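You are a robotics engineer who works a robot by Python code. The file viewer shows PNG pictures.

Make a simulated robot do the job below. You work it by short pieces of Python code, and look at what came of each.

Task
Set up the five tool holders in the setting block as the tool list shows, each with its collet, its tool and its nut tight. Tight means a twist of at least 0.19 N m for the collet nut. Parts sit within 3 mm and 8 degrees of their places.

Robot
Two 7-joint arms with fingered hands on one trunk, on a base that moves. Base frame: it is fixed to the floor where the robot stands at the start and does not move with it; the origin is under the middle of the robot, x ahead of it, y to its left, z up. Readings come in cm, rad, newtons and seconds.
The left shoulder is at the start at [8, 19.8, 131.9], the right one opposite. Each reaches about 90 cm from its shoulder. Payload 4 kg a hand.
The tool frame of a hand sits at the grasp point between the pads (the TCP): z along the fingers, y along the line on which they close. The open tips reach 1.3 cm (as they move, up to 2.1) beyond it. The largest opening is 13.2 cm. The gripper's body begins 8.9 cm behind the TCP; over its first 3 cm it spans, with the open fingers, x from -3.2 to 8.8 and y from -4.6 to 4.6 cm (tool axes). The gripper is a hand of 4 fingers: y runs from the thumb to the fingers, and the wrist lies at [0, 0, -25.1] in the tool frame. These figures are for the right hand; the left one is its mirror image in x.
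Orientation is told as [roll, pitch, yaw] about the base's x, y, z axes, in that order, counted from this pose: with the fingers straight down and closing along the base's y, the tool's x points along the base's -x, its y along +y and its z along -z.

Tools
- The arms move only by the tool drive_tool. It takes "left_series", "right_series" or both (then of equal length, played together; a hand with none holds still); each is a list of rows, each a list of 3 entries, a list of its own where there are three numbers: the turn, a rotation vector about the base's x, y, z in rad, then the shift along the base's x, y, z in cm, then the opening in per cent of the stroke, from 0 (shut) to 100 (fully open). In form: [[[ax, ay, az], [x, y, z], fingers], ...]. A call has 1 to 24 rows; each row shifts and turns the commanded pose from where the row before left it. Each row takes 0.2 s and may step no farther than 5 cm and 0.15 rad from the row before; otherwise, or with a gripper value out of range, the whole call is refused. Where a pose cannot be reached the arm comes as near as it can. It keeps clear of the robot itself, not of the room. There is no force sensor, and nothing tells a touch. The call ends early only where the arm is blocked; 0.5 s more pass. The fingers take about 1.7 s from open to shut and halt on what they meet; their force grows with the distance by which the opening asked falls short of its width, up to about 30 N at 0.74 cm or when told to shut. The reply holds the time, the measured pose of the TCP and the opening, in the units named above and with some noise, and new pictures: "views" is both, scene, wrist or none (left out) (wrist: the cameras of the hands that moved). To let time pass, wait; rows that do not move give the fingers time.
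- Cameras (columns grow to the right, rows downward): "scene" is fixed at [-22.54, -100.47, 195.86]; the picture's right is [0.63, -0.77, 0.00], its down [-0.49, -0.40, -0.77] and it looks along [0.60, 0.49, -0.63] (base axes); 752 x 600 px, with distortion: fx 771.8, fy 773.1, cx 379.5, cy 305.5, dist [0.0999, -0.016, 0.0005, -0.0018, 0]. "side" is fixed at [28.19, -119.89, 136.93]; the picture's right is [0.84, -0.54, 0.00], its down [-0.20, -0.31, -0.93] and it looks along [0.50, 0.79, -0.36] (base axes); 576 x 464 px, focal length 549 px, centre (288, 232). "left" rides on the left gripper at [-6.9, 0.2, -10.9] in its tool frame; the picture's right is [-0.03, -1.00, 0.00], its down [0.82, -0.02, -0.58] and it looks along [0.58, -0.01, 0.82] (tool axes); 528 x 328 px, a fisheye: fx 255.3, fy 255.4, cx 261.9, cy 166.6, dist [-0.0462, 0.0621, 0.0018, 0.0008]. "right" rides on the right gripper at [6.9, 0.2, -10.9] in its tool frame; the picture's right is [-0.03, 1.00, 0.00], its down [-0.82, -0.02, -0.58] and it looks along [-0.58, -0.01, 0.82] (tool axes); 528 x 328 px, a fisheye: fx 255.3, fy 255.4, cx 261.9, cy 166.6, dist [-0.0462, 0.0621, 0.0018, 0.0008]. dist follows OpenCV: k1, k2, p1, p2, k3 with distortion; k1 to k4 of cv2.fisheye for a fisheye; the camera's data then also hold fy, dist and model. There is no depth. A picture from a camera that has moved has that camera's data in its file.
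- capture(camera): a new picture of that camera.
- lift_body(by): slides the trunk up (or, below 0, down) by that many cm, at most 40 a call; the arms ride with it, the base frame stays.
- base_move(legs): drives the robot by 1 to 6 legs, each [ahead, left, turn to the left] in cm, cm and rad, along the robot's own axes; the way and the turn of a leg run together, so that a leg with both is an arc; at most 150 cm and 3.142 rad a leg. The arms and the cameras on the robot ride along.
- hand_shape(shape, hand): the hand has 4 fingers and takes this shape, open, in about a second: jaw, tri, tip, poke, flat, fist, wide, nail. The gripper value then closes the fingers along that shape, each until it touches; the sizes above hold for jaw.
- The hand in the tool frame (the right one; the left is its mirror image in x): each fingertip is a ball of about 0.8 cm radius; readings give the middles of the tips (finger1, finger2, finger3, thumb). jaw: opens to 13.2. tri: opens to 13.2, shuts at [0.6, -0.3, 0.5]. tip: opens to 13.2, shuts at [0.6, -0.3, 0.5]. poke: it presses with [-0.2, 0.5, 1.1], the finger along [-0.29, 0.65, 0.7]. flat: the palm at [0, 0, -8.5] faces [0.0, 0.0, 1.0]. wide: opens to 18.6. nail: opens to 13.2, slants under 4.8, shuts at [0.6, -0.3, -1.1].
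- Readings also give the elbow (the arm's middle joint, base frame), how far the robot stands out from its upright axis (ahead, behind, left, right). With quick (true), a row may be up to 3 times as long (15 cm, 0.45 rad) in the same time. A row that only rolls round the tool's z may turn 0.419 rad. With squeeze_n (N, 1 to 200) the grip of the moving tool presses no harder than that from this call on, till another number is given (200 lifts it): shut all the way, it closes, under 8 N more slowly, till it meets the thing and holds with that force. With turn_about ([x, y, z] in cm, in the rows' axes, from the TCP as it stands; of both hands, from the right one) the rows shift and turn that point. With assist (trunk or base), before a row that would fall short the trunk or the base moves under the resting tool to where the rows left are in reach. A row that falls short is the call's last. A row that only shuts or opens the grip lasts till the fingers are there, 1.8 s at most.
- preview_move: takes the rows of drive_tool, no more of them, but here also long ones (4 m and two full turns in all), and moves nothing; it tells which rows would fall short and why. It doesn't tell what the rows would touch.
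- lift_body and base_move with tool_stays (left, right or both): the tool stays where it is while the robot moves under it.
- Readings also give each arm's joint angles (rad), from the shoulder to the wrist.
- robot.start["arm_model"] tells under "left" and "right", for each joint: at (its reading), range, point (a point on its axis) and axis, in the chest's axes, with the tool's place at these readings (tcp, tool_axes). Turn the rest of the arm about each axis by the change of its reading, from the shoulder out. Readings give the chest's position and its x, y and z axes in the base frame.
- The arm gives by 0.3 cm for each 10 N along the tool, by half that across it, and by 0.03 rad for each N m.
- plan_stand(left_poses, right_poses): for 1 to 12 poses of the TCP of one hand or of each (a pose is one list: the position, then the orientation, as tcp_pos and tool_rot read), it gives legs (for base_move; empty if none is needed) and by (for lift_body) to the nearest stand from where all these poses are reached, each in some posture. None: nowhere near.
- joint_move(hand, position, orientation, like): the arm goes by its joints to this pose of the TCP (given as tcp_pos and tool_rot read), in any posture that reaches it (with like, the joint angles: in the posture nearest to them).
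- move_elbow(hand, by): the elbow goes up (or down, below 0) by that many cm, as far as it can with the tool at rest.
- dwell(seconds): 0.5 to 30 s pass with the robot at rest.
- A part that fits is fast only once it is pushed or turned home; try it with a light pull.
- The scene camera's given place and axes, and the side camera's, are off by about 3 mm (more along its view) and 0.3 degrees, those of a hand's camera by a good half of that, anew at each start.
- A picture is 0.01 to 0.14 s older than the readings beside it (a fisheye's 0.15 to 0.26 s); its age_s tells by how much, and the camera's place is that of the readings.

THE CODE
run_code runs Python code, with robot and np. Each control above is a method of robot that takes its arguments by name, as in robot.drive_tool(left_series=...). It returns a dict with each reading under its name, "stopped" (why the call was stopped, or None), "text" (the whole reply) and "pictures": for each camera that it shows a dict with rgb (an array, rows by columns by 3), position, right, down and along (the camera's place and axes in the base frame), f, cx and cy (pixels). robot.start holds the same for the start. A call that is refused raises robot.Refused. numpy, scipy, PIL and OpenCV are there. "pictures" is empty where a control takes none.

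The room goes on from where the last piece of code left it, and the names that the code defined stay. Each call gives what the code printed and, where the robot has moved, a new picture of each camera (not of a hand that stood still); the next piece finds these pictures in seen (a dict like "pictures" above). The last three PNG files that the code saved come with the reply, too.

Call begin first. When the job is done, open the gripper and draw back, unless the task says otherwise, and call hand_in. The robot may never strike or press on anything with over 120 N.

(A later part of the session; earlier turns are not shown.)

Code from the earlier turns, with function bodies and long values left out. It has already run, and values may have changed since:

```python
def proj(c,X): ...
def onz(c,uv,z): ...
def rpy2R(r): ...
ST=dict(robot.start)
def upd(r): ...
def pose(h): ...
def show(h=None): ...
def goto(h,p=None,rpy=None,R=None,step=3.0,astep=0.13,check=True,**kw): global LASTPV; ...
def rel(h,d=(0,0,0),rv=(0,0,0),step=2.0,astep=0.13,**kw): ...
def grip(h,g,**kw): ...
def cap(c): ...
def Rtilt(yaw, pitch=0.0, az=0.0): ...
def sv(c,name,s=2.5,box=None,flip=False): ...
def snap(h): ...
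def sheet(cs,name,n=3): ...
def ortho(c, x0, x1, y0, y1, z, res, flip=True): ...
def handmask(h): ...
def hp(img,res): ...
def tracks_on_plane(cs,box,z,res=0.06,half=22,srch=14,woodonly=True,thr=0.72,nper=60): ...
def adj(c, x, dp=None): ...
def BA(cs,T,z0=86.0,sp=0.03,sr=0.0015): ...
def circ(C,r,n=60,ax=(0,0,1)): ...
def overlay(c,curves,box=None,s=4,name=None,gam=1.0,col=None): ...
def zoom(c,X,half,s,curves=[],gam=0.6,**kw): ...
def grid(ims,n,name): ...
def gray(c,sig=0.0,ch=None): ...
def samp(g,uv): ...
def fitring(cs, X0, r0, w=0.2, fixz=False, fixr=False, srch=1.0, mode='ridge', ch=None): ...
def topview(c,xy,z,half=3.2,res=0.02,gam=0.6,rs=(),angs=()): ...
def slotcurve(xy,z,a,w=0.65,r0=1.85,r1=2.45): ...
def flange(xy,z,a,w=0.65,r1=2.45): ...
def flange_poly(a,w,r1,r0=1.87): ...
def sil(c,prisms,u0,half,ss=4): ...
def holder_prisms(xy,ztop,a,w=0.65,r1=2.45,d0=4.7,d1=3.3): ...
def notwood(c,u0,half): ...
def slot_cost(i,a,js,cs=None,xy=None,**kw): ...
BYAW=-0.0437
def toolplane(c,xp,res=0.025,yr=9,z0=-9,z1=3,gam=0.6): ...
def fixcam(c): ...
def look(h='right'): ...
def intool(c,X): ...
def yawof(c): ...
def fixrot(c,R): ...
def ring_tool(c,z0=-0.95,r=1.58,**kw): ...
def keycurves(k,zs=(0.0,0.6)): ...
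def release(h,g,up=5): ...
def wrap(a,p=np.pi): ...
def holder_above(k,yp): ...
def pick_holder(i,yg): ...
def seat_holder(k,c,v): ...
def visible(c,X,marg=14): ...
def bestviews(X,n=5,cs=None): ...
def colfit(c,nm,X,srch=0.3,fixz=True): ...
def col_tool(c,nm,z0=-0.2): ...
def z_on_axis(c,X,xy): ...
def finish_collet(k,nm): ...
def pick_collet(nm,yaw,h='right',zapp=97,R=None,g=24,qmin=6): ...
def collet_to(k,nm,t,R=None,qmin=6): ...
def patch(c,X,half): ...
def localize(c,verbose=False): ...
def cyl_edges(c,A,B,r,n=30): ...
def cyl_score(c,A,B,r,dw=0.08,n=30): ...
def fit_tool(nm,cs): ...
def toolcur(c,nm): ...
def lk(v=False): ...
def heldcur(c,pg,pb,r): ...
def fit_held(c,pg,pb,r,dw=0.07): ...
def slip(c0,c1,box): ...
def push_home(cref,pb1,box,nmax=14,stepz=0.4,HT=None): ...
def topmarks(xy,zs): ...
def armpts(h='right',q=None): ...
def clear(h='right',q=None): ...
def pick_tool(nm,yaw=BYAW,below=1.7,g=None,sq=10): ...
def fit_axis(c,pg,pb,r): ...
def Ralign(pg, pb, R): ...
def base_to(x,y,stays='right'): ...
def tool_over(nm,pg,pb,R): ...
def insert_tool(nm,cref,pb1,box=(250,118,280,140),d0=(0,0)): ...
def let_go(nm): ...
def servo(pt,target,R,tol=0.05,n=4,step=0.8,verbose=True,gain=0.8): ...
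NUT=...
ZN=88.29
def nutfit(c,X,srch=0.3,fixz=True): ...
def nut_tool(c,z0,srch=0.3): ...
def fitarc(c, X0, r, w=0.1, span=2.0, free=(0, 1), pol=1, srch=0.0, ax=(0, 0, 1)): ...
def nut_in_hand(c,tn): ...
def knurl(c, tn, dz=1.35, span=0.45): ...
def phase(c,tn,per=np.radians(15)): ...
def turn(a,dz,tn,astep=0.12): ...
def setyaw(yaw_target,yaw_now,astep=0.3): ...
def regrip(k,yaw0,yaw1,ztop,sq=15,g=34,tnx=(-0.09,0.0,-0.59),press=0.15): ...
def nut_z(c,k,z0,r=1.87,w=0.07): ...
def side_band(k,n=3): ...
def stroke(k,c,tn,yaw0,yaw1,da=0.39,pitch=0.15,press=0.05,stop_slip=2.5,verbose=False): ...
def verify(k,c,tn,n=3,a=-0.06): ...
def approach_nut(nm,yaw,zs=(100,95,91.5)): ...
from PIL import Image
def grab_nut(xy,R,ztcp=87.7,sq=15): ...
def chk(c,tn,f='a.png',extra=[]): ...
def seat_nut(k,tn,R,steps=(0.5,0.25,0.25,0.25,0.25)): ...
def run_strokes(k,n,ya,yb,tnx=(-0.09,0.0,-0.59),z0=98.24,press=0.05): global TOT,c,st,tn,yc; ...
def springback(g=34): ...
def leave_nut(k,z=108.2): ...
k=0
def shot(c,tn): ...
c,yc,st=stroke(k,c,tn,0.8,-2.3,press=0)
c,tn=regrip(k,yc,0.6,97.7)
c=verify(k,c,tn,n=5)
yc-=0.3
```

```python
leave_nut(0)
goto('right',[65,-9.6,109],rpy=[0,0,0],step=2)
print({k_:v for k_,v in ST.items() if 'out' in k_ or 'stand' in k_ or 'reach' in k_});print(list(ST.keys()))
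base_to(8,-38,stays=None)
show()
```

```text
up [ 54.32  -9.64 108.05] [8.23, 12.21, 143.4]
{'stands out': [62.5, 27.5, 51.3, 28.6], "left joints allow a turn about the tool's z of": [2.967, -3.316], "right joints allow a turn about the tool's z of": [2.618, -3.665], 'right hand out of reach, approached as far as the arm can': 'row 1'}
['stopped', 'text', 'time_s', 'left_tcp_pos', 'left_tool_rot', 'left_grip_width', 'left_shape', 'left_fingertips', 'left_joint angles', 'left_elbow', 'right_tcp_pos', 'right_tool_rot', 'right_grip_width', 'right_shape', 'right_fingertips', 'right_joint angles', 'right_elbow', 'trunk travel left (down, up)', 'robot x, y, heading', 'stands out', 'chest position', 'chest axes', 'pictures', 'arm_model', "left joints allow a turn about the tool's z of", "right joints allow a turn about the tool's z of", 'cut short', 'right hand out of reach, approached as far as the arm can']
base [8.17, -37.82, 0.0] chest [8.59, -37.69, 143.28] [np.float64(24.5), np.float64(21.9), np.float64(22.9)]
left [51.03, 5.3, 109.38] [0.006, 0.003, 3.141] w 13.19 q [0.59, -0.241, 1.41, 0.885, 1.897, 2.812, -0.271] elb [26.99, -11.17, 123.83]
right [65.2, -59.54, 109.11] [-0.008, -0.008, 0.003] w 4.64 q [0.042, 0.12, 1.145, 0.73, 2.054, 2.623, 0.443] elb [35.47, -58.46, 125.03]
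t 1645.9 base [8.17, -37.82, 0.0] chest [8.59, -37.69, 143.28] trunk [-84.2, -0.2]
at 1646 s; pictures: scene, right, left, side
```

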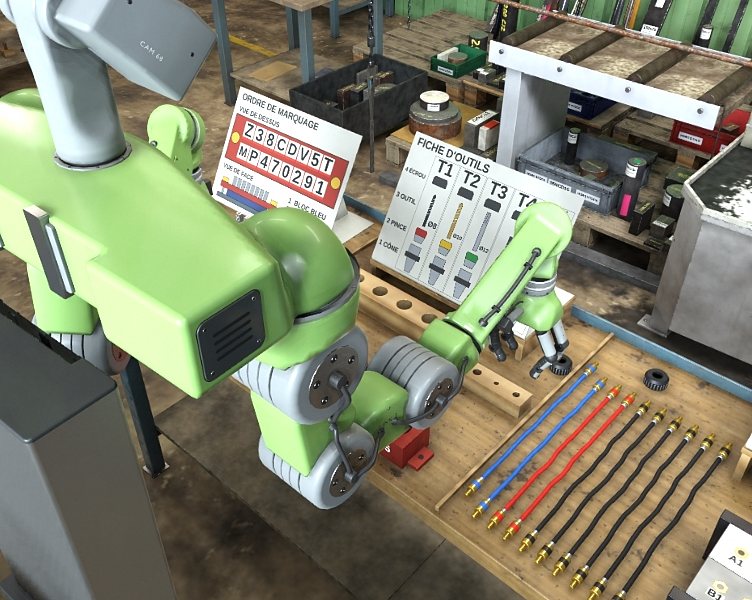

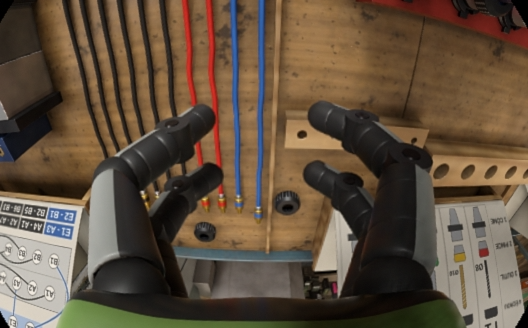

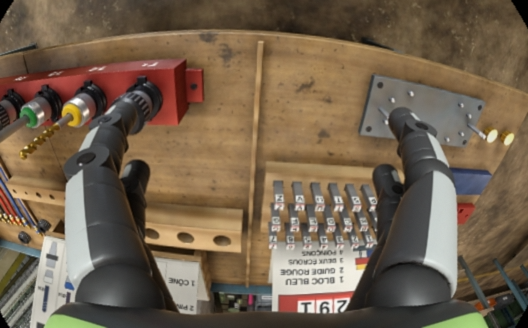

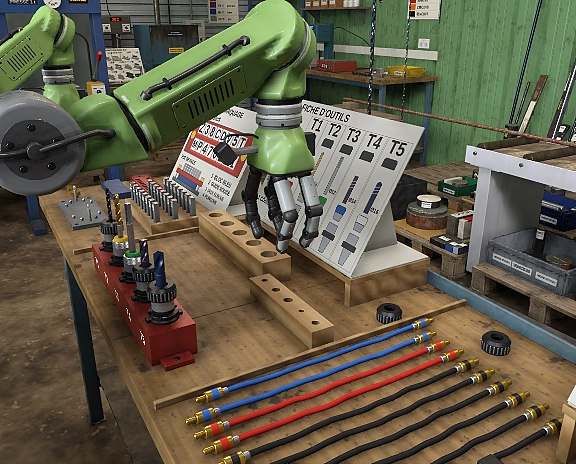

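```python
c=lk(True)
for nm in 'DE':
    v,q=nutfit(c,[*NUT[nm],ZN],srch=1.2);print(nm,v,q)
RD=rpy2R([0,0,np.pi/2])
ps=robot.plan_stand(right_poses=[[90.2,-56,88,0,0,1.57],[90.2,-56,100,0,0,1.57]]);print(ps['text'])
def base_pose(x,y,h,stays='right'):
    bx,by,bh=ST['robot x, y, heading']
    kw={'tool_stays':stays} if stays else {}
    if abs(h-bh)>0.02: upd(robot.base_move(legs=[[0,0,h-bh]],**kw))
    base_to(x,y,stays)
bx,by,bh=ST['robot x, y, heading']
upd(robot.base_move(legs=[[0,0,0.5]],tool_stays='right'));show();print(clear())
```

```text
loc n 44 dp [ 0.   -0.16 -0.02] [-0.13  0.5  -0.73] med px 0.0565124138123565 sd [0.03 0.02 0.03]
D [ 90.26 -56.03  88.29   0.97] 8.002482414245605
E [ 98.54 -72.68  88.29   0.97] 5.83111572265625
legs: [[15.0, 0.0, 0.0], [0.0, 0.0, 0.524]]
by: -20.0
left [25.46, 20.32, 109.43] [0.002, 0.002, -2.646] w 13.19 q [0.59, -0.239, 1.407, 0.883, 1.897, 2.812, -0.269] elb [11.78, -5.4, 123.96]
right [65.09, -59.81, 109.35] [-0.002, -0.009, 0.002] w 4.64 q [0.707, -0.3, 1.478, 0.855, 1.967, 2.731, 0.185] elb [36.41, -53.87, 124.11]
t 1650.8 base [8.59, -38.01, 0.5] chest [8.37, -37.84, 143.32] trunk [-84.3, -0.3]
[np.float64(21.6), np.float64(20.1), np.float64(21.1)]
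at 1651 s; pictures: scene, right, left, side
```

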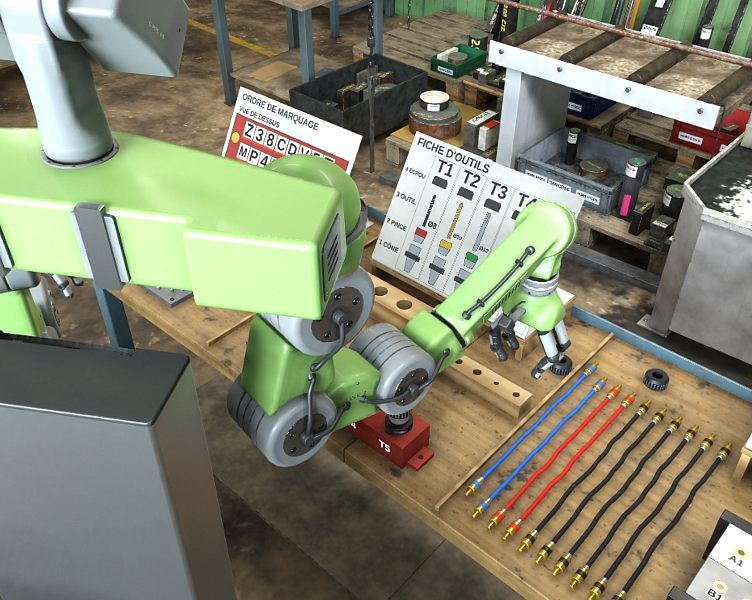

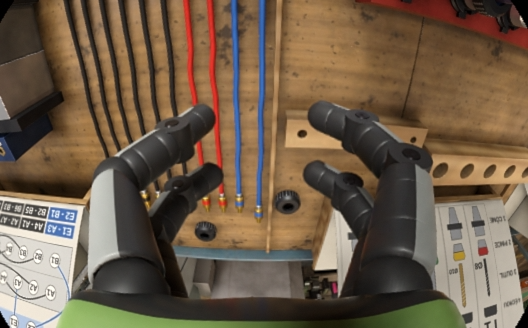

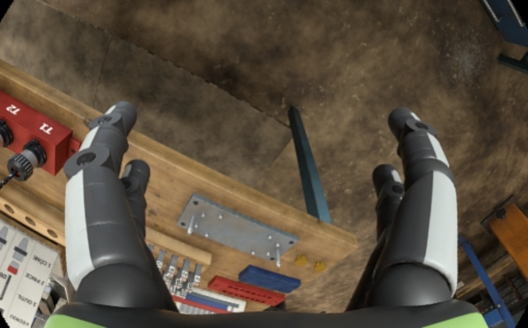

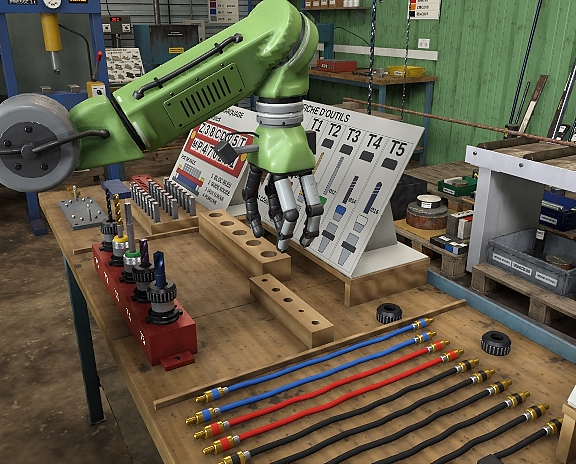

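```python
NUT['D']=np.array([90.26,-56.03]);NUT['E']=np.array([98.54,-72.68])
goto('right',[78,-62,106],rpy=[0,0,0.8],step=2)
base_pose(20,-43,0.6)
goto('right',[86,-63,103],R=RD,step=2)
show();print(clear())
c1=lk(True);v,q=nutfit(c1,[*NUT['D'],ZN],srch=0.6);print(v,q)
overlay(c1,[circ(v[:3],v[3]),circ(v[:3],1.87)],(0,0,528,328),2.5,'a.png',gam=0.7)
```

```text
base [20.08, -43.2, 0.603] chest [20.33, -43.0, 143.37] [np.float64(17.9), np.float64(18.8), np.float64(21.5)]
left [31.26, 16.38, 109.63] [-0.001, 0.003, -2.548] w 13.19 q [0.59, -0.239, 1.421, 0.873, 1.892, 2.817, -0.276] elb [20.7, -10.42, 124.01]
right [85.92, -62.98, 103.03] [0.003, -0.001, 1.573] w 4.64 q [0.766, 0.066, 1.192, 0.543, 2.325, 2.267, -0.99] elb [55.73, -58.04, 124.66]
t 1659.7 base [20.07, -43.19, 0.603] chest [20.37, -43.0, 143.37] trunk [-83.4, 0.5]
[np.float64(18.9), np.float64(20.1), np.float64(24.1)]
localize: few 2
[ 90.32 -55.95  88.29   1.02] 6.478476047515869
at 1660 s; pictures: scene, right, left, side, a.png
```

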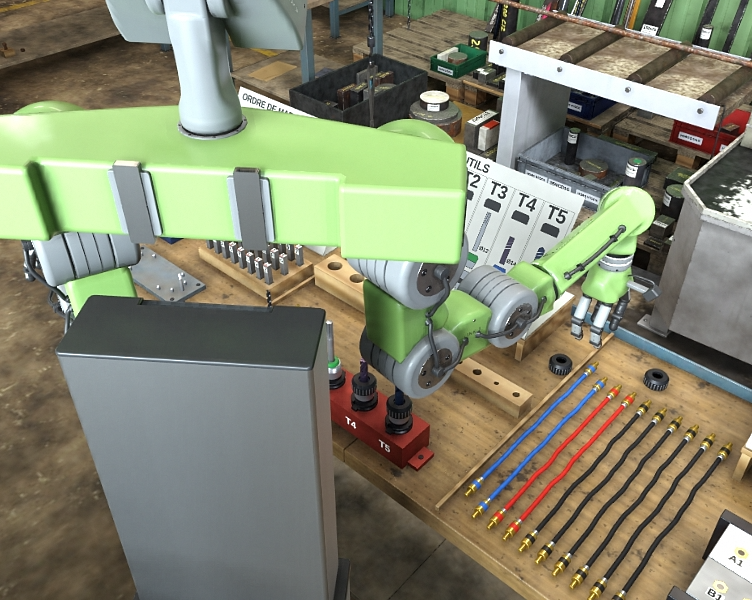

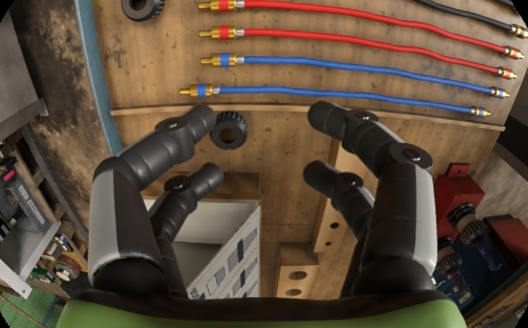

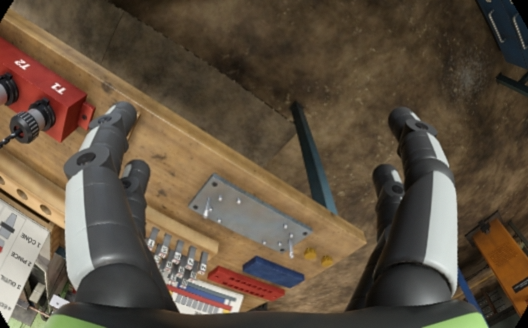

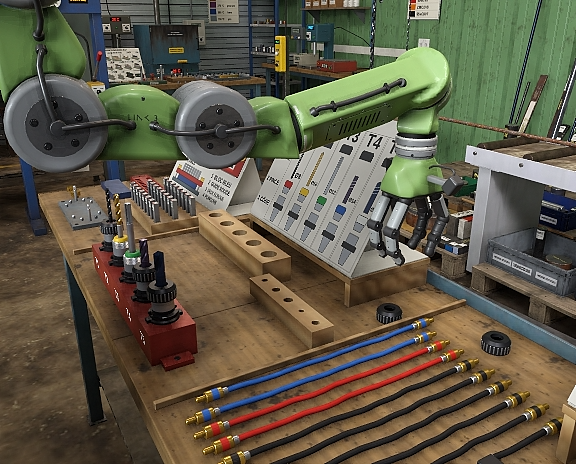

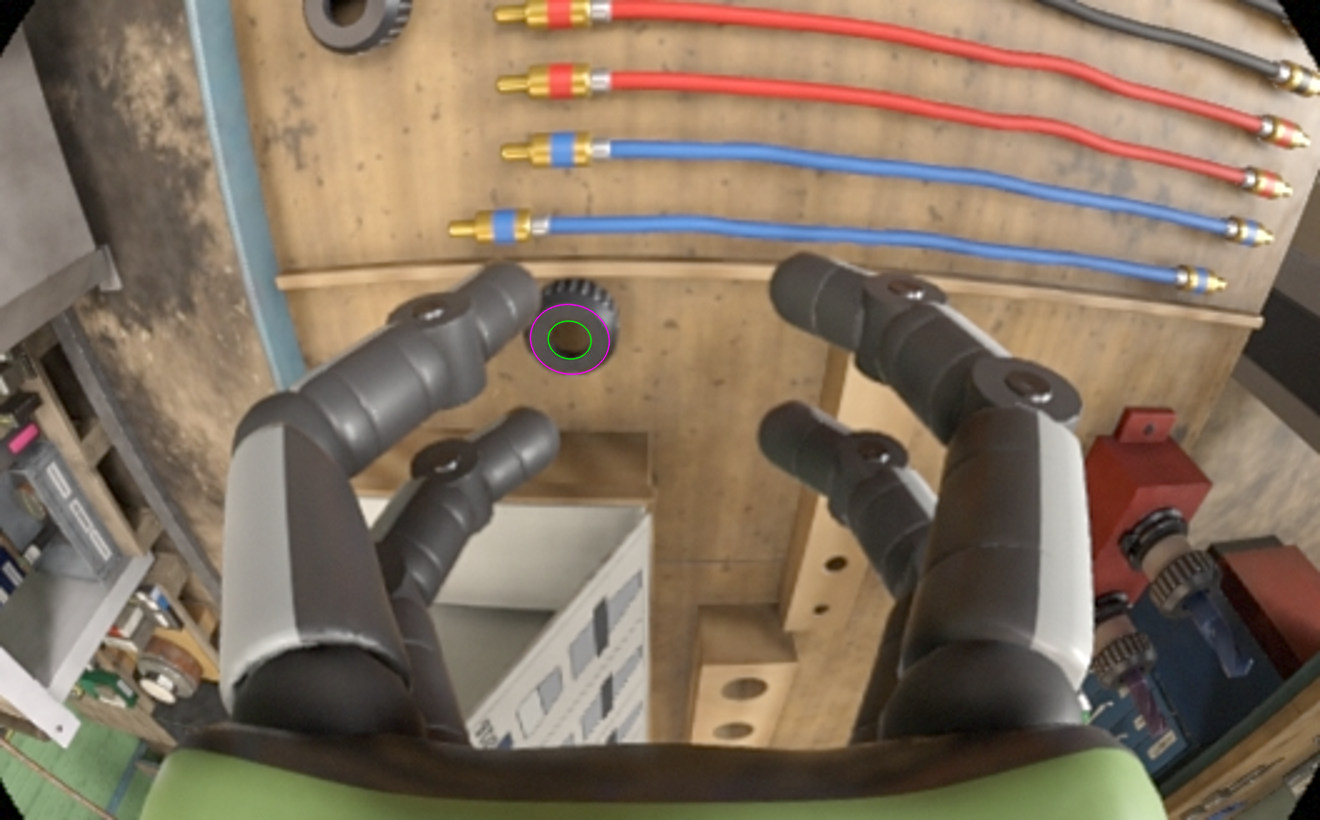

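```python
for nm,u,z in [('plat bottom',(570,433),86.06),('plat bottom corner',(647,433),86.06),('plat top corner',(655,497),92.3),('plat top',(500,497),92.3),('board foot',(648,508),92.5),('strip near z86.06',(640,278),86.06),('strip near z87',(640,278),87),('strip far z86.06',(640,259),86.06),('strip far z87',(640,259),87),('strip near L',(380,282),86.8),('hose',(505,226),86.7)]:
    print(nm,onz(c1,np.array(u)/2.5,z))
# board's slanted edge
for u in [(600,560),(540,630),(470,712)]:
    for z in np.arange(93,118,0.05):
        X=onz(c1,np.array(u)/2.5,z)
        if X[0]<=86.3+(z-92.3)*14.5/26.1: print('edge',X);break
s=cap('side');Image.fromarray(s['rgb'][270:370,330:480]).resize((1200,800),Image.BICUBIC).save('b.png')
```

```text
plat bottom [ 91.22 -48.78  86.06]
plat bottom corner [ 86.9  -48.66  86.06]
plat top corner [ 86.44 -49.57  92.3 ]
plat top [ 93.94 -49.67  92.3 ]
board foot [ 86.79 -49.05  92.5 ]
strip near z86.06 [ 86.91 -57.98  86.06]
strip near z87 [ 86.88 -58.38  87.  ]
strip far z86.06 [ 86.88 -58.97  86.06]
strip far z87 [ 86.85 -59.34  87.  ]
strip near L [ 99.91 -58.96  86.8 ]
hose [ 93.02 -61.22  86.7 ]
edge [ 88.74 -50.07  96.7 ]
edge [ 90.81 -50.26 100.5 ]
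edge [ 92.92 -50.31 104.3 ]
at 1660 s; pictures: b.png
```

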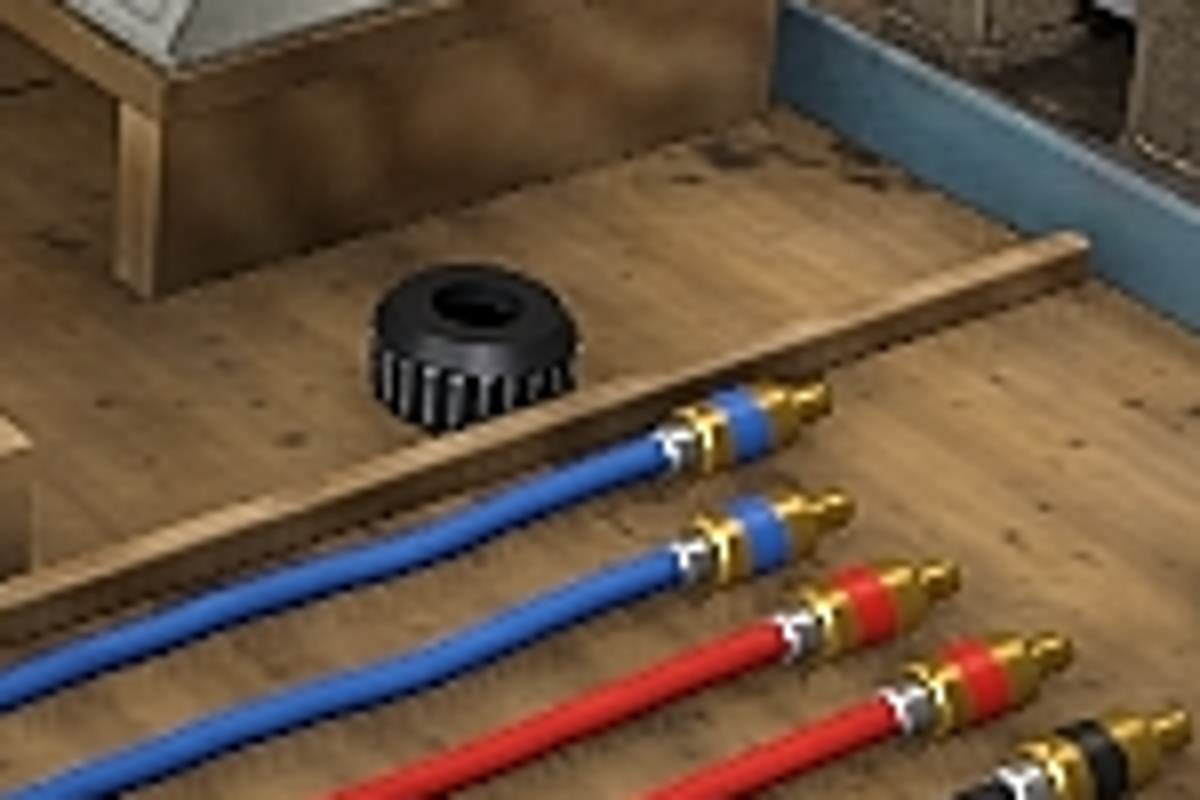

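```python
goto('right',[90.3,-62,103],rpy=[0,0,np.pi/2+0.75],step=2)
c2=lk();s=cap('side');p=pose('right')[0];u=proj(s,p+[0,0,12]);xt=pose('right')[1][:,0]
L=[np.array([p-xt*r_+[0,0,z_] for z_ in np.linspace(8,28,6)]) for r_ in (0,4,5,6)]
a=overlay(s,L,(int(u[0]-80),int(u[1]-110),int(u[0]+80),int(u[1]+80)),4,'b.png')
goto('right',[90.3,-62,103],rpy=[0,0,np.pi/2-0.04],step=2)
c2=lk();sc=cap('scene');sd=cap('side')
E=lambda y:np.array([[86.3+(z-92.3)*14.5/26.1,y-0.0437*(z-92.3)*14.5/26.1,z] for z in np.linspace(92.3,118.4,12)])
overlay(c2,[E(-49),E(-50)],(130,150,400,328),4,'a.png',gam=0.7)
i1=overlay(sc,[E(-49),E(-50)],(480,170,680,400),3.5);i2=overlay(sd,[E(-49),E(-50)],(310,100,510,330),3.5);grid([i1,i2],2,'c.png')
```

```text
at 1664 s; pictures: scene, right, side, b.png, a.png, c.png
```

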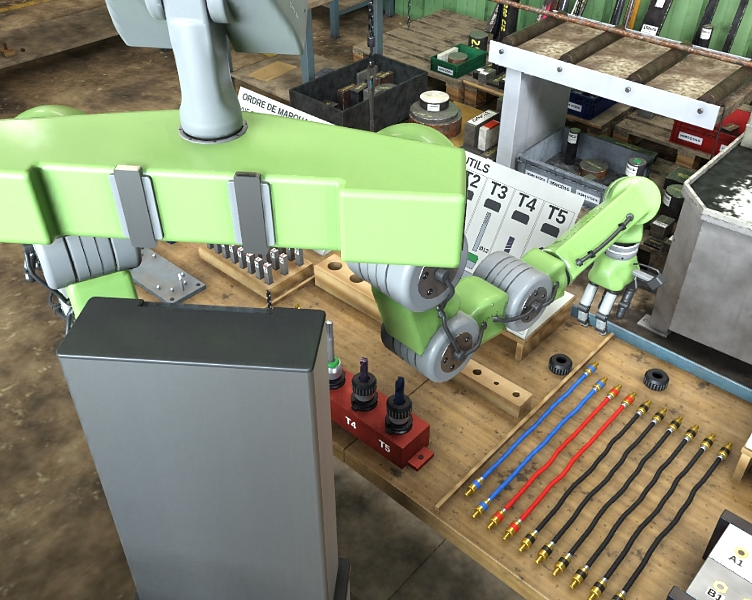

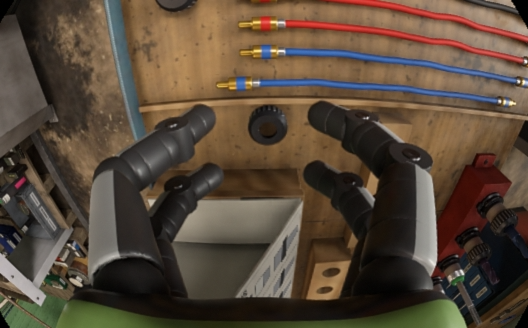

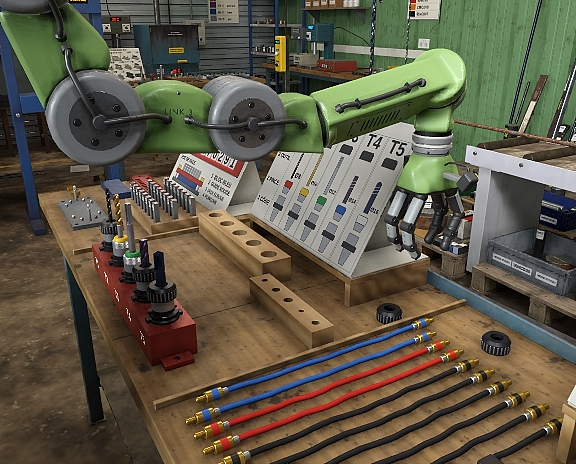

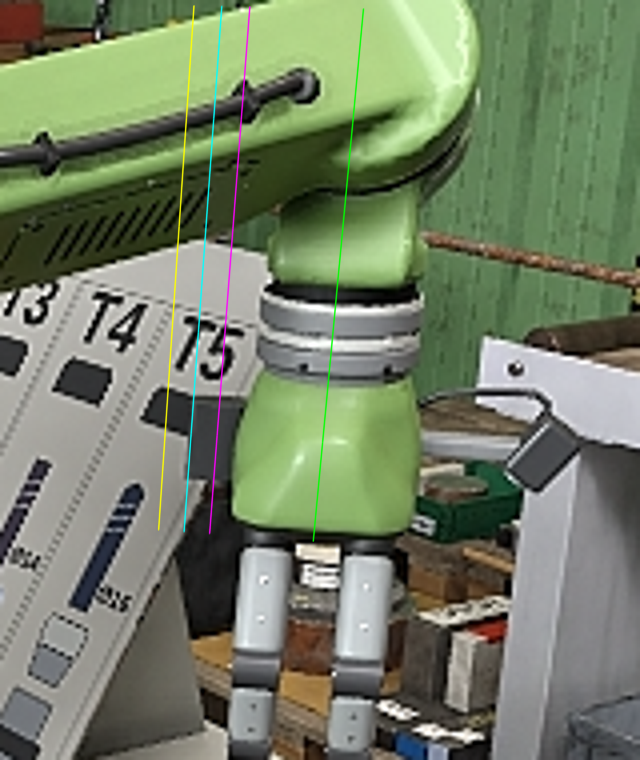

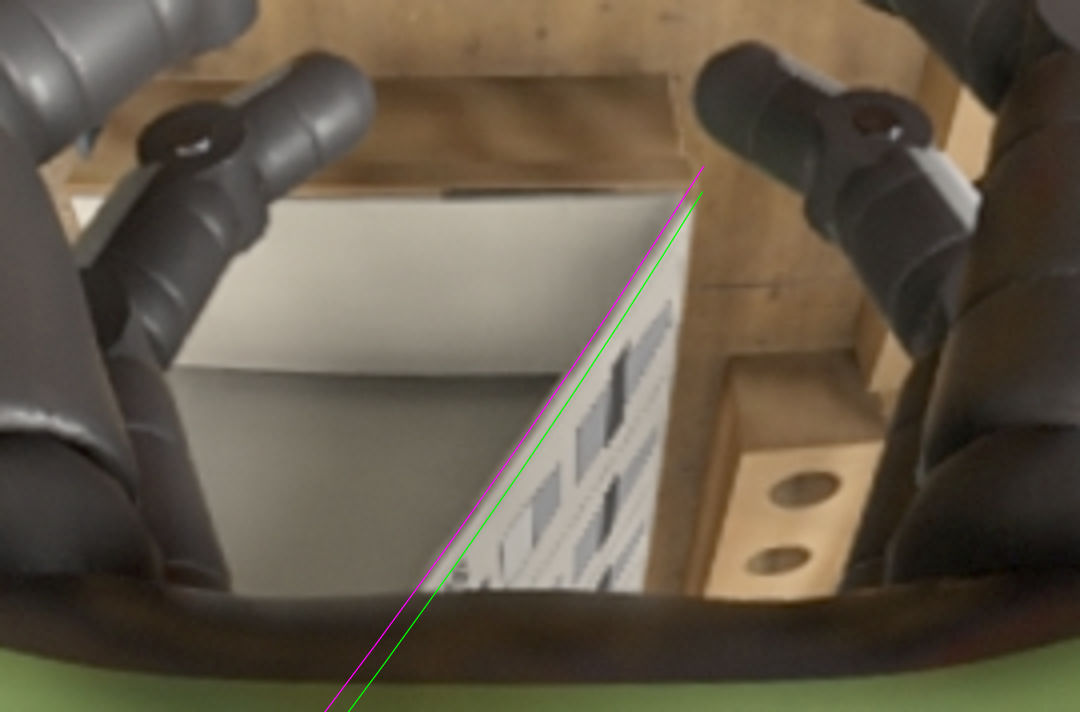

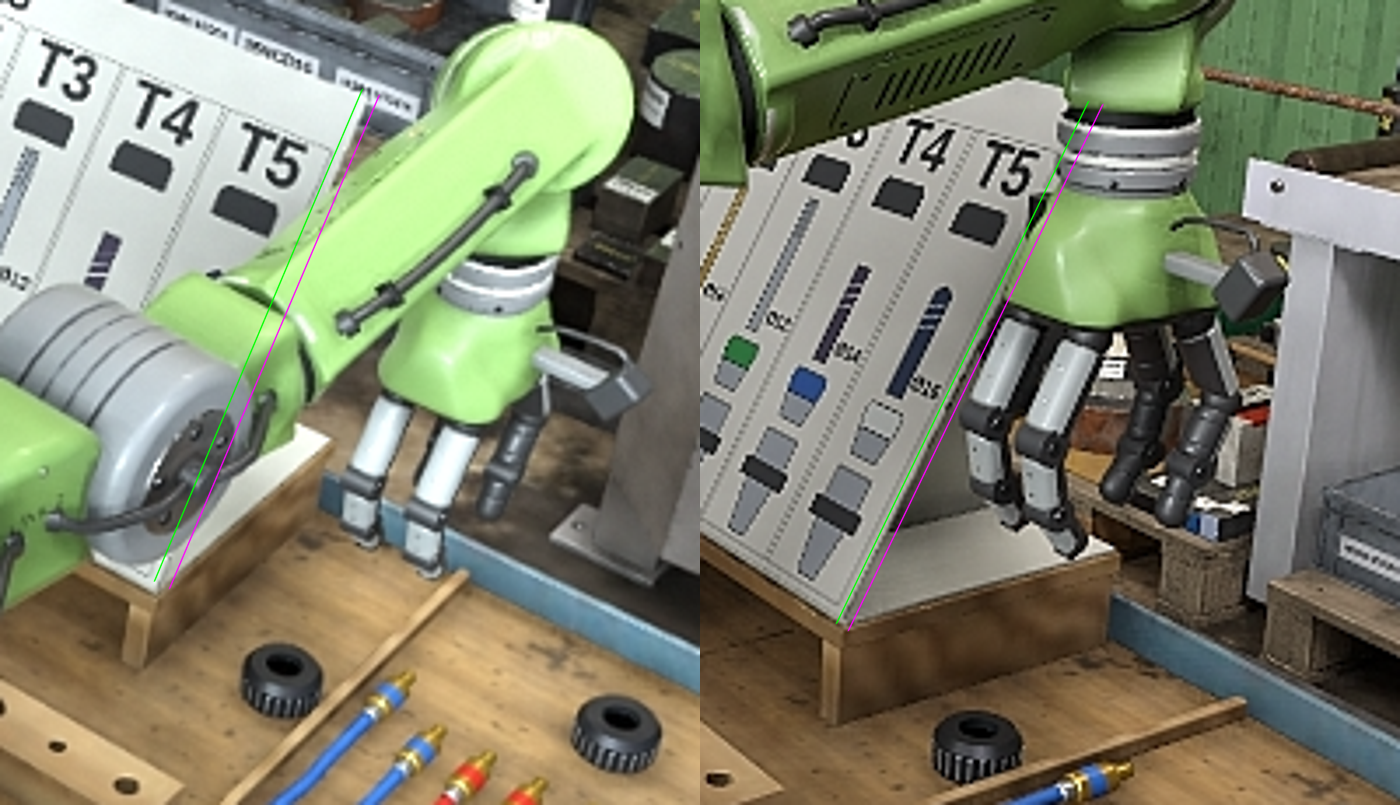

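```python
RD=rpy2R([0,0,np.pi/2+BYAW])
goto('right',[90.3,-58.5,97],R=RD,step=1.5);print(clear(),ST['chest position'])
c=lk();v,q=nutfit(c,[*NUT['D'],ZN],srch=0.5);print(v,q,c['nloc'])
goto('right',[v[0],-57,92],R=RD,step=1.0);print(clear(),ST['chest position'])
c=lk();v,q=nutfit(c,[*v[:2],ZN],srch=0.4);print(v,q,c['nloc'],c['tcp'],intool(c,v[:3]));NUT['D']=v[:2]
STRIP=lambda y,z:np.array([[x,y-0.0437*(x-90.3),z] for x in np.linspace(82,98,12)])
overlay(c,[circ(v[:3],v[3]),STRIP(-58.65,87.3),STRIP(-58.65,86.06),STRIP(-59.5,87.3),E(-49.4)],(100,20,430,328),3,'a.png',gam=0.7)
sc=cap('scene');Image.fromarray(sc['rgb'][200:400,470:670]).resize((900,900),Image.BICUBIC).save('b.png')
```

```text
goto err [-0.19 -0.1  -0.22]
[np.float64(16.5), np.float64(17.6), np.float64(21.9)] [20.38, -43.0, 142.45]
[ 90.23 -55.95  88.29   1.06] 3.9832651615142822 19
[np.float64(14.7), np.float64(15.7), np.float64(19.7)] [20.46, -42.98, 142.03]
[ 90.31 -56.02  88.29   1.03] 4.335179328918457 22 [ 90.31 -57.04  92.02] [-1.01  0.05  3.73]
at 1668 s; pictures: scene, right, side, a.png, b.png
```

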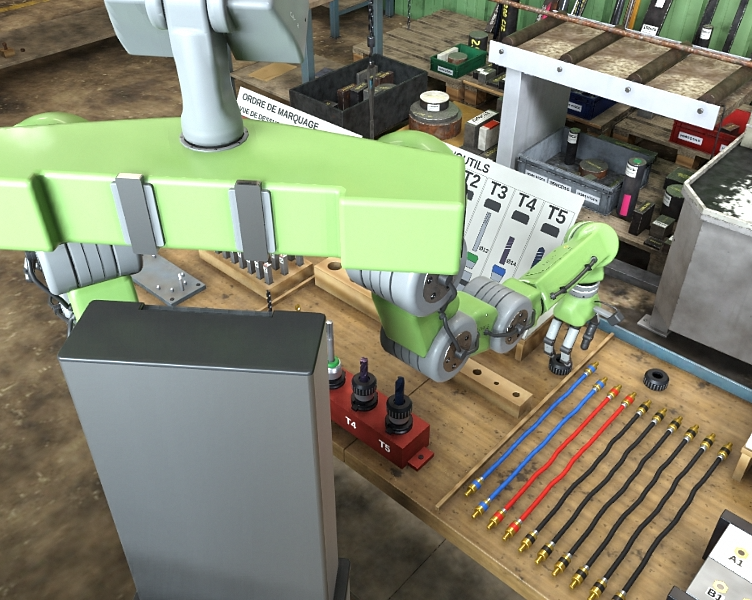

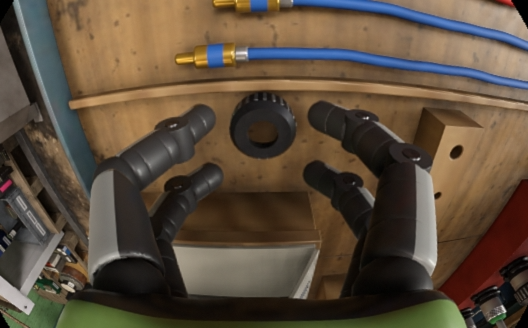

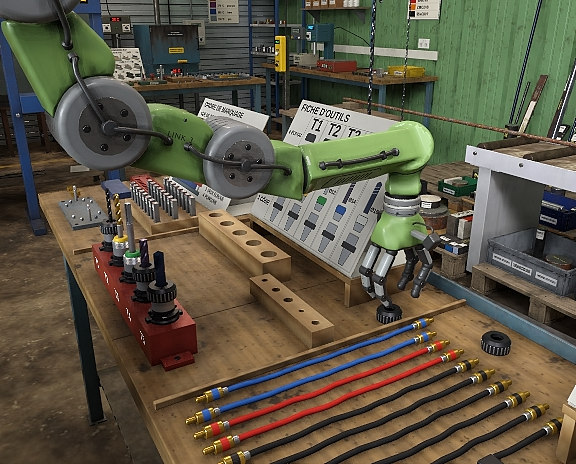

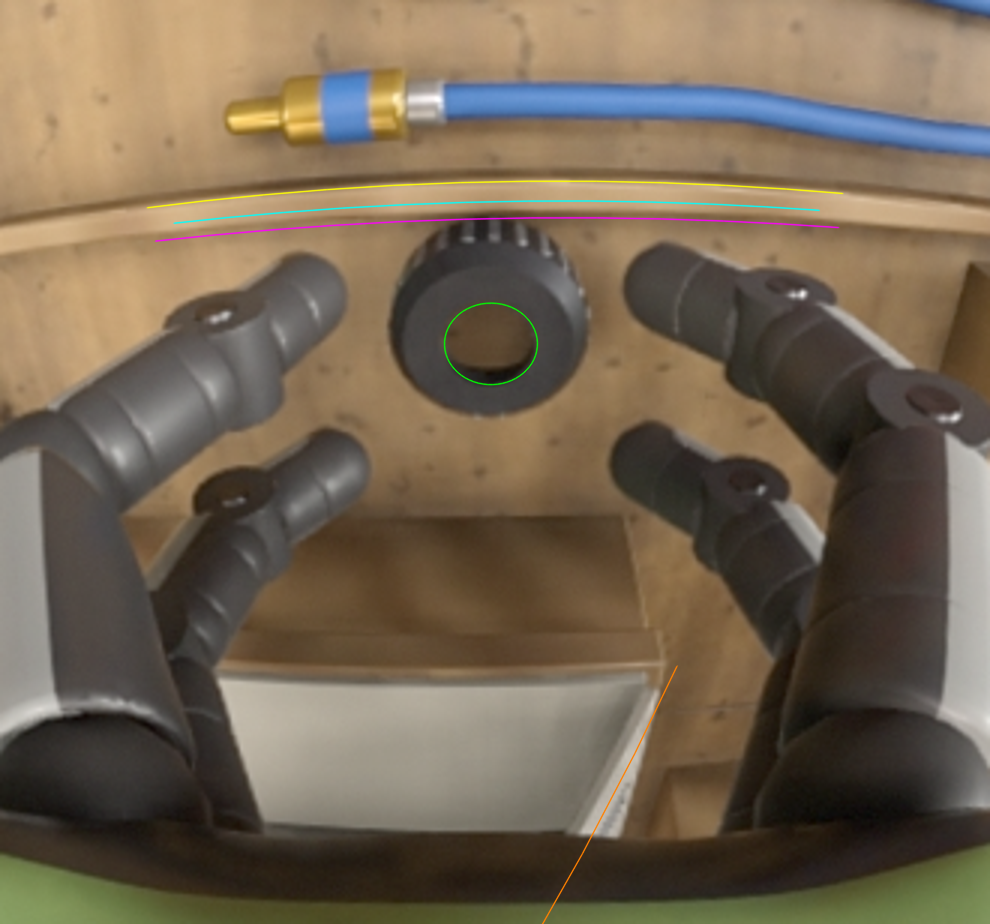

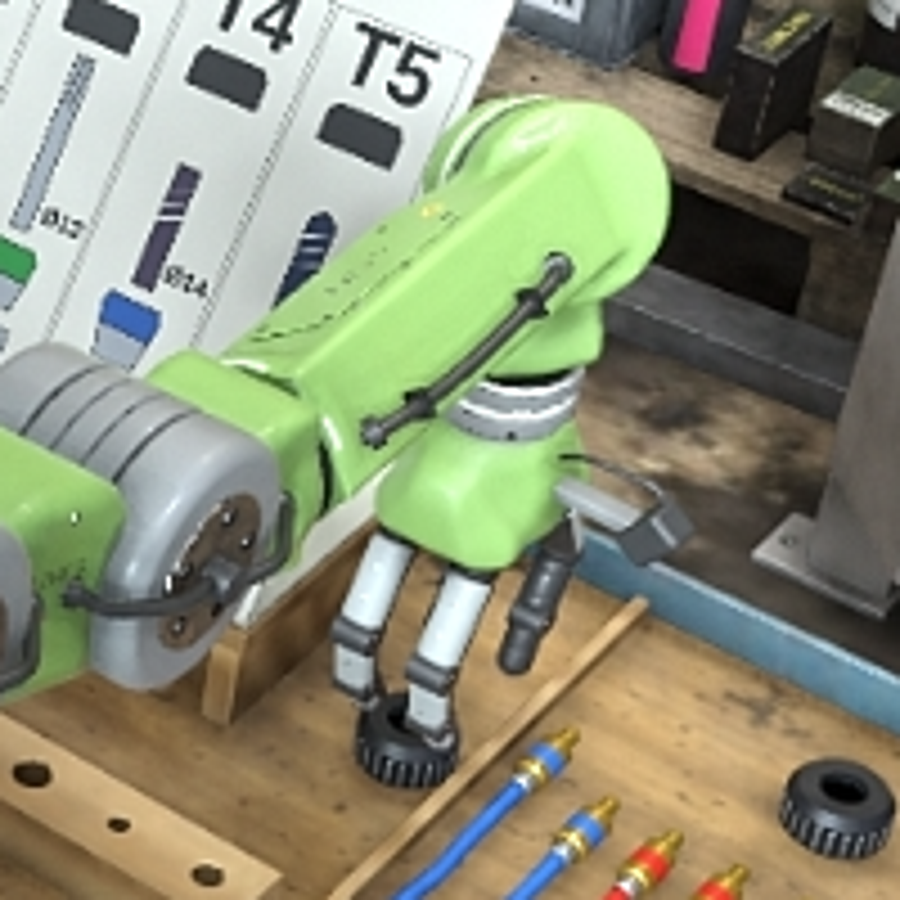

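```python
tgt=np.r_[NUT['D']+[-0.02,0.13],88.0]
rel('right',[tgt[0]-c['tcp'][0],-56.2-c['tcp'][1],-2.2],step=0.6)
c=servo(np.zeros(3),tgt+[0,0,1.0],RD,tol=0.08,n=3,step=0.5)
c=servo(np.zeros(3),tgt,RD,tol=0.08,n=3,step=0.4)
v1,q=nutfit(c,[*NUT['D'],ZN]);print(v1,q,intool(c,v1[:3]),clear(),ST['right_fingertips'])
overlay(c,[circ(v1[:3],v1[3]),circ(v1[:3],1.87),STRIP(-58.65,87.3)],(100,20,430,328),3,'a.png',gam=0.6)
```

```text
servo e [-0.05  0.29 -0.94] rv [-2.29  2.56 -2.96] n 23
 servo e [-0.    0.06 -0.02] rv [-2.17  2.85 -4.32] n 21
 servo e [-0.01  0.06 -1.02] rv [-2.27  2.83 -4.29] n 19
 servo e [-0.12  0.02  0.07] rv [-1.74 -0.32 -1.92] n 14
 servo e [-0.12  0.06  0.06] rv [-2.89 -0.42 -2.17] n 12
[ 90.52 -56.04  88.29   0.97] 4.810091018676758 [ 0.08 -0.11 -0.35] [np.float64(13.5), np.float64(14.5), np.float64(18.2)] [[1.77, 3.15, 0.53], [-1.85, 3.13, 0.43], [-1.79, -3.12, 0.59], [1.77, -3.15, 0.52]]
at 1674 s; pictures: scene, right, side, a.png
```

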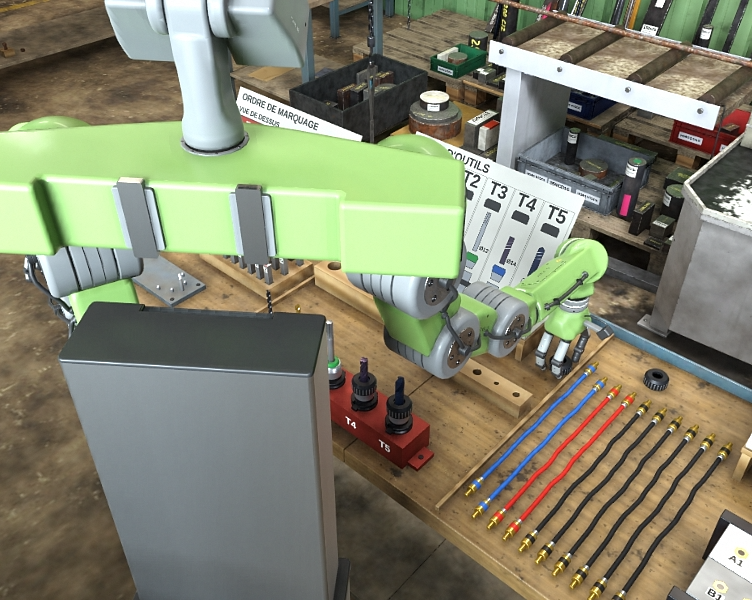

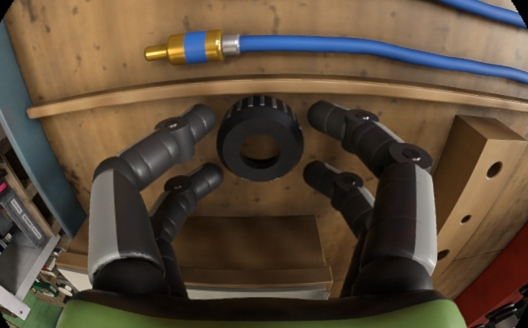

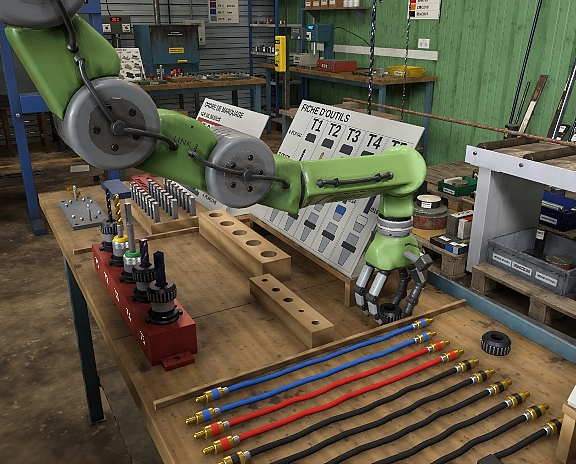

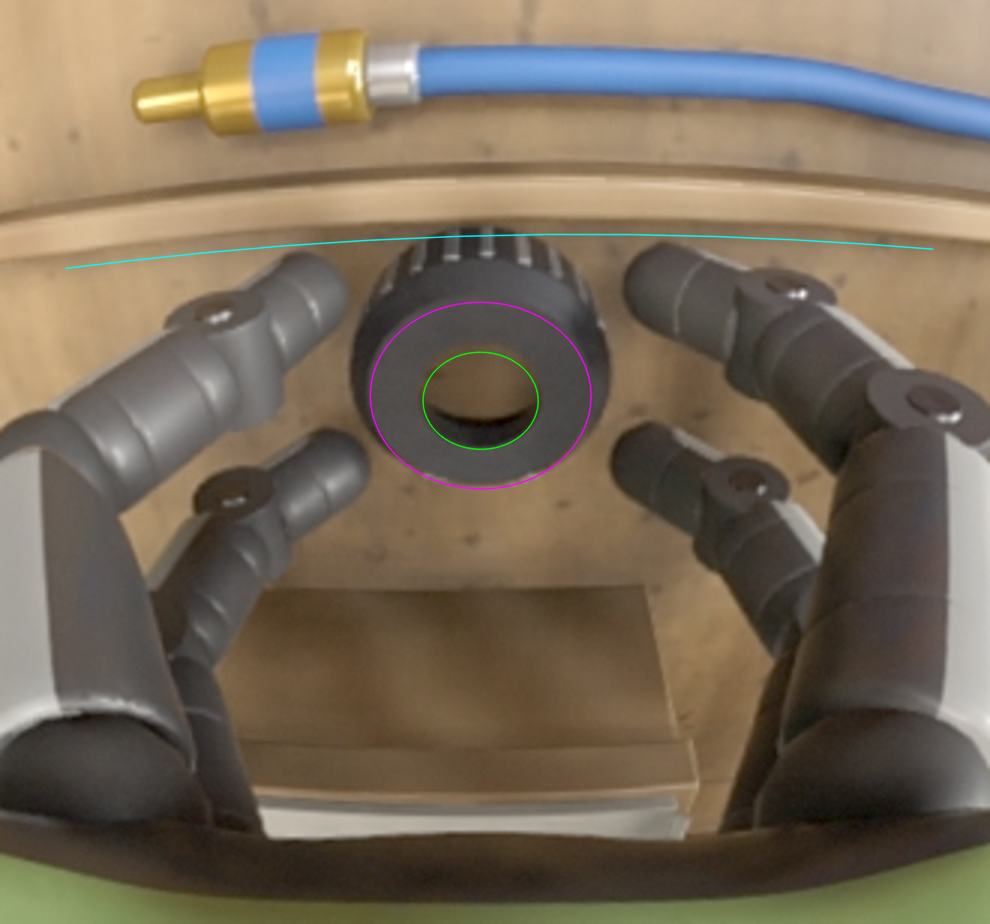

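```python
grip('right',0,squeeze_n=15)
c2=lk();v2,q=nutfit(c2,[*v1[:2],ZN]);t2=intool(c2,v2[:3]);print('shut',v2,q,t2,ST['right_grip_width'],ST['right_fingertips'])
rel('right',[0,-0.1,2],step=0.5)
c3=lk();v3=np.r_[c3['tcp']+c3['Rt']@t2,v2[3]];print(ST['right_grip_width'])
grid([overlay(k_,[circ(w[:3],1.02),circ(w[:3],1.87)],(180,70,350,230),3,gam=0.5) for k_,w in ((c,v1),(c2,v2),(c3,v3))],3,'b.png')
```

```text
shut [ 90.22 -56.    88.29   0.98] 3.9678211212158203 [ 0.19 -0.01 -0.46] 2.93 [[1.84, 2.32, 0.38], [-1.81, 1.79, 0.39], [-1.81, -1.81, 0.35], [1.87, -2.14, 0.43]]
2.86
at 1678 s; pictures: scene, right, side, b.png
```

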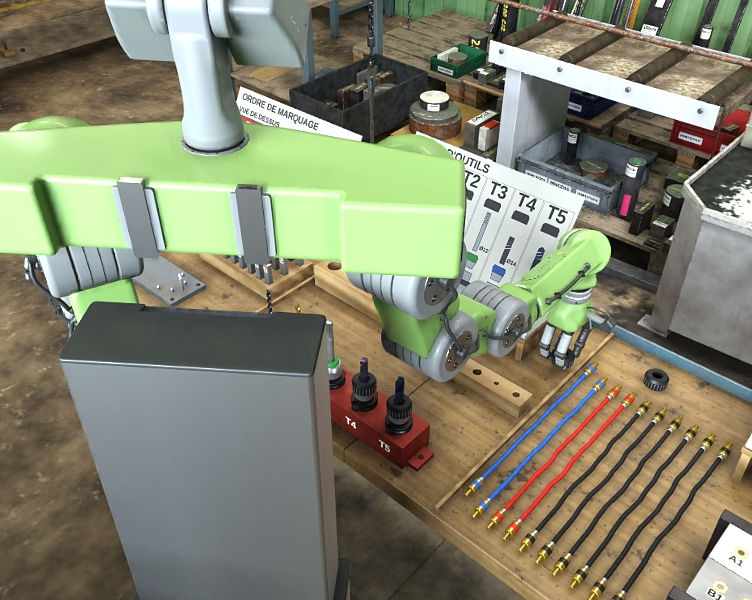

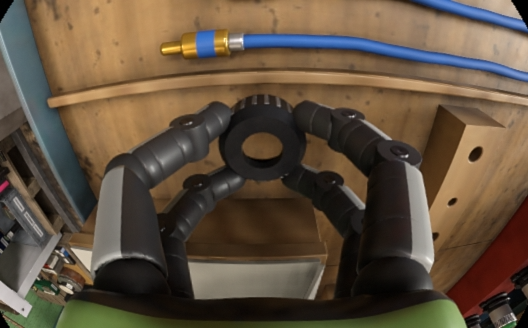

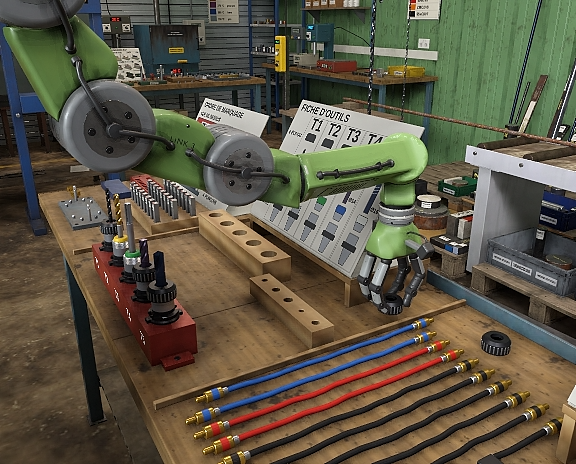

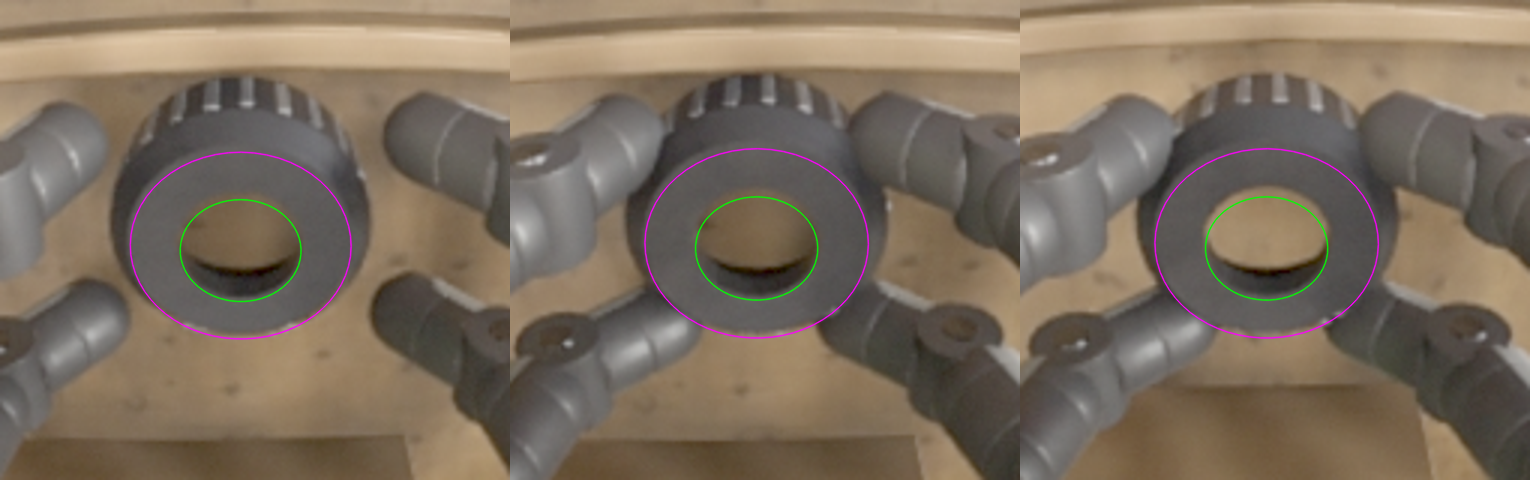

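```python
tn=np.array([0.26,0.02,-0.43])
rel('right',[0,-4,4],step=1.2)
goto('right',[86,-62,104],R=RD,step=2)
goto('right',[78,-62,108.5],rpy=[0,0,0.8],step=2)
base_to(13,-40)
goto('right',[69,-60,109],rpy=[0,0,0.8],step=2)
base_to(7.5,-38)
upd(robot.base_move(legs=[[0,0,-ST['robot x, y, heading'][2]]],tool_stays='right'))
show();print(clear())
c=lk();chk(c,tn)
```

```text
base [13.11, -39.97, 0.6] chest [13.31, -39.83, 141.7] [np.float64(17.5), np.float64(18.5), np.float64(22.1)]
base [7.54, -37.85, 0.595] chest [7.71, -37.94, 142.13] [np.float64(19.3), np.float64(19.1), np.float64(20.3)]
left [50.05, 5.36, 109.74] [0.002, 0.005, -3.135] w 13.19 q [0.592, -0.246, 1.48, 0.827, 1.868, 2.843, -0.3] elb [25.92, -10.5, 123.7]
right [69.11, -59.59, 109.07] [0.003, 0.002, 0.808] w 2.84 q [0.049, 0.401, 0.895, 0.677, 2.077, 2.602, -0.34] elb [39.29, -58.68, 125.9]
t 1695.9 base [7.78, -38.07, 0.011] chest [7.95, -37.85, 142.22] trunk [-83.2, 0.8]
[np.float64(23.0), np.float64(21.7), np.float64(22.7)]
at 1696 s; pictures: scene, right, left, side, a.png
```

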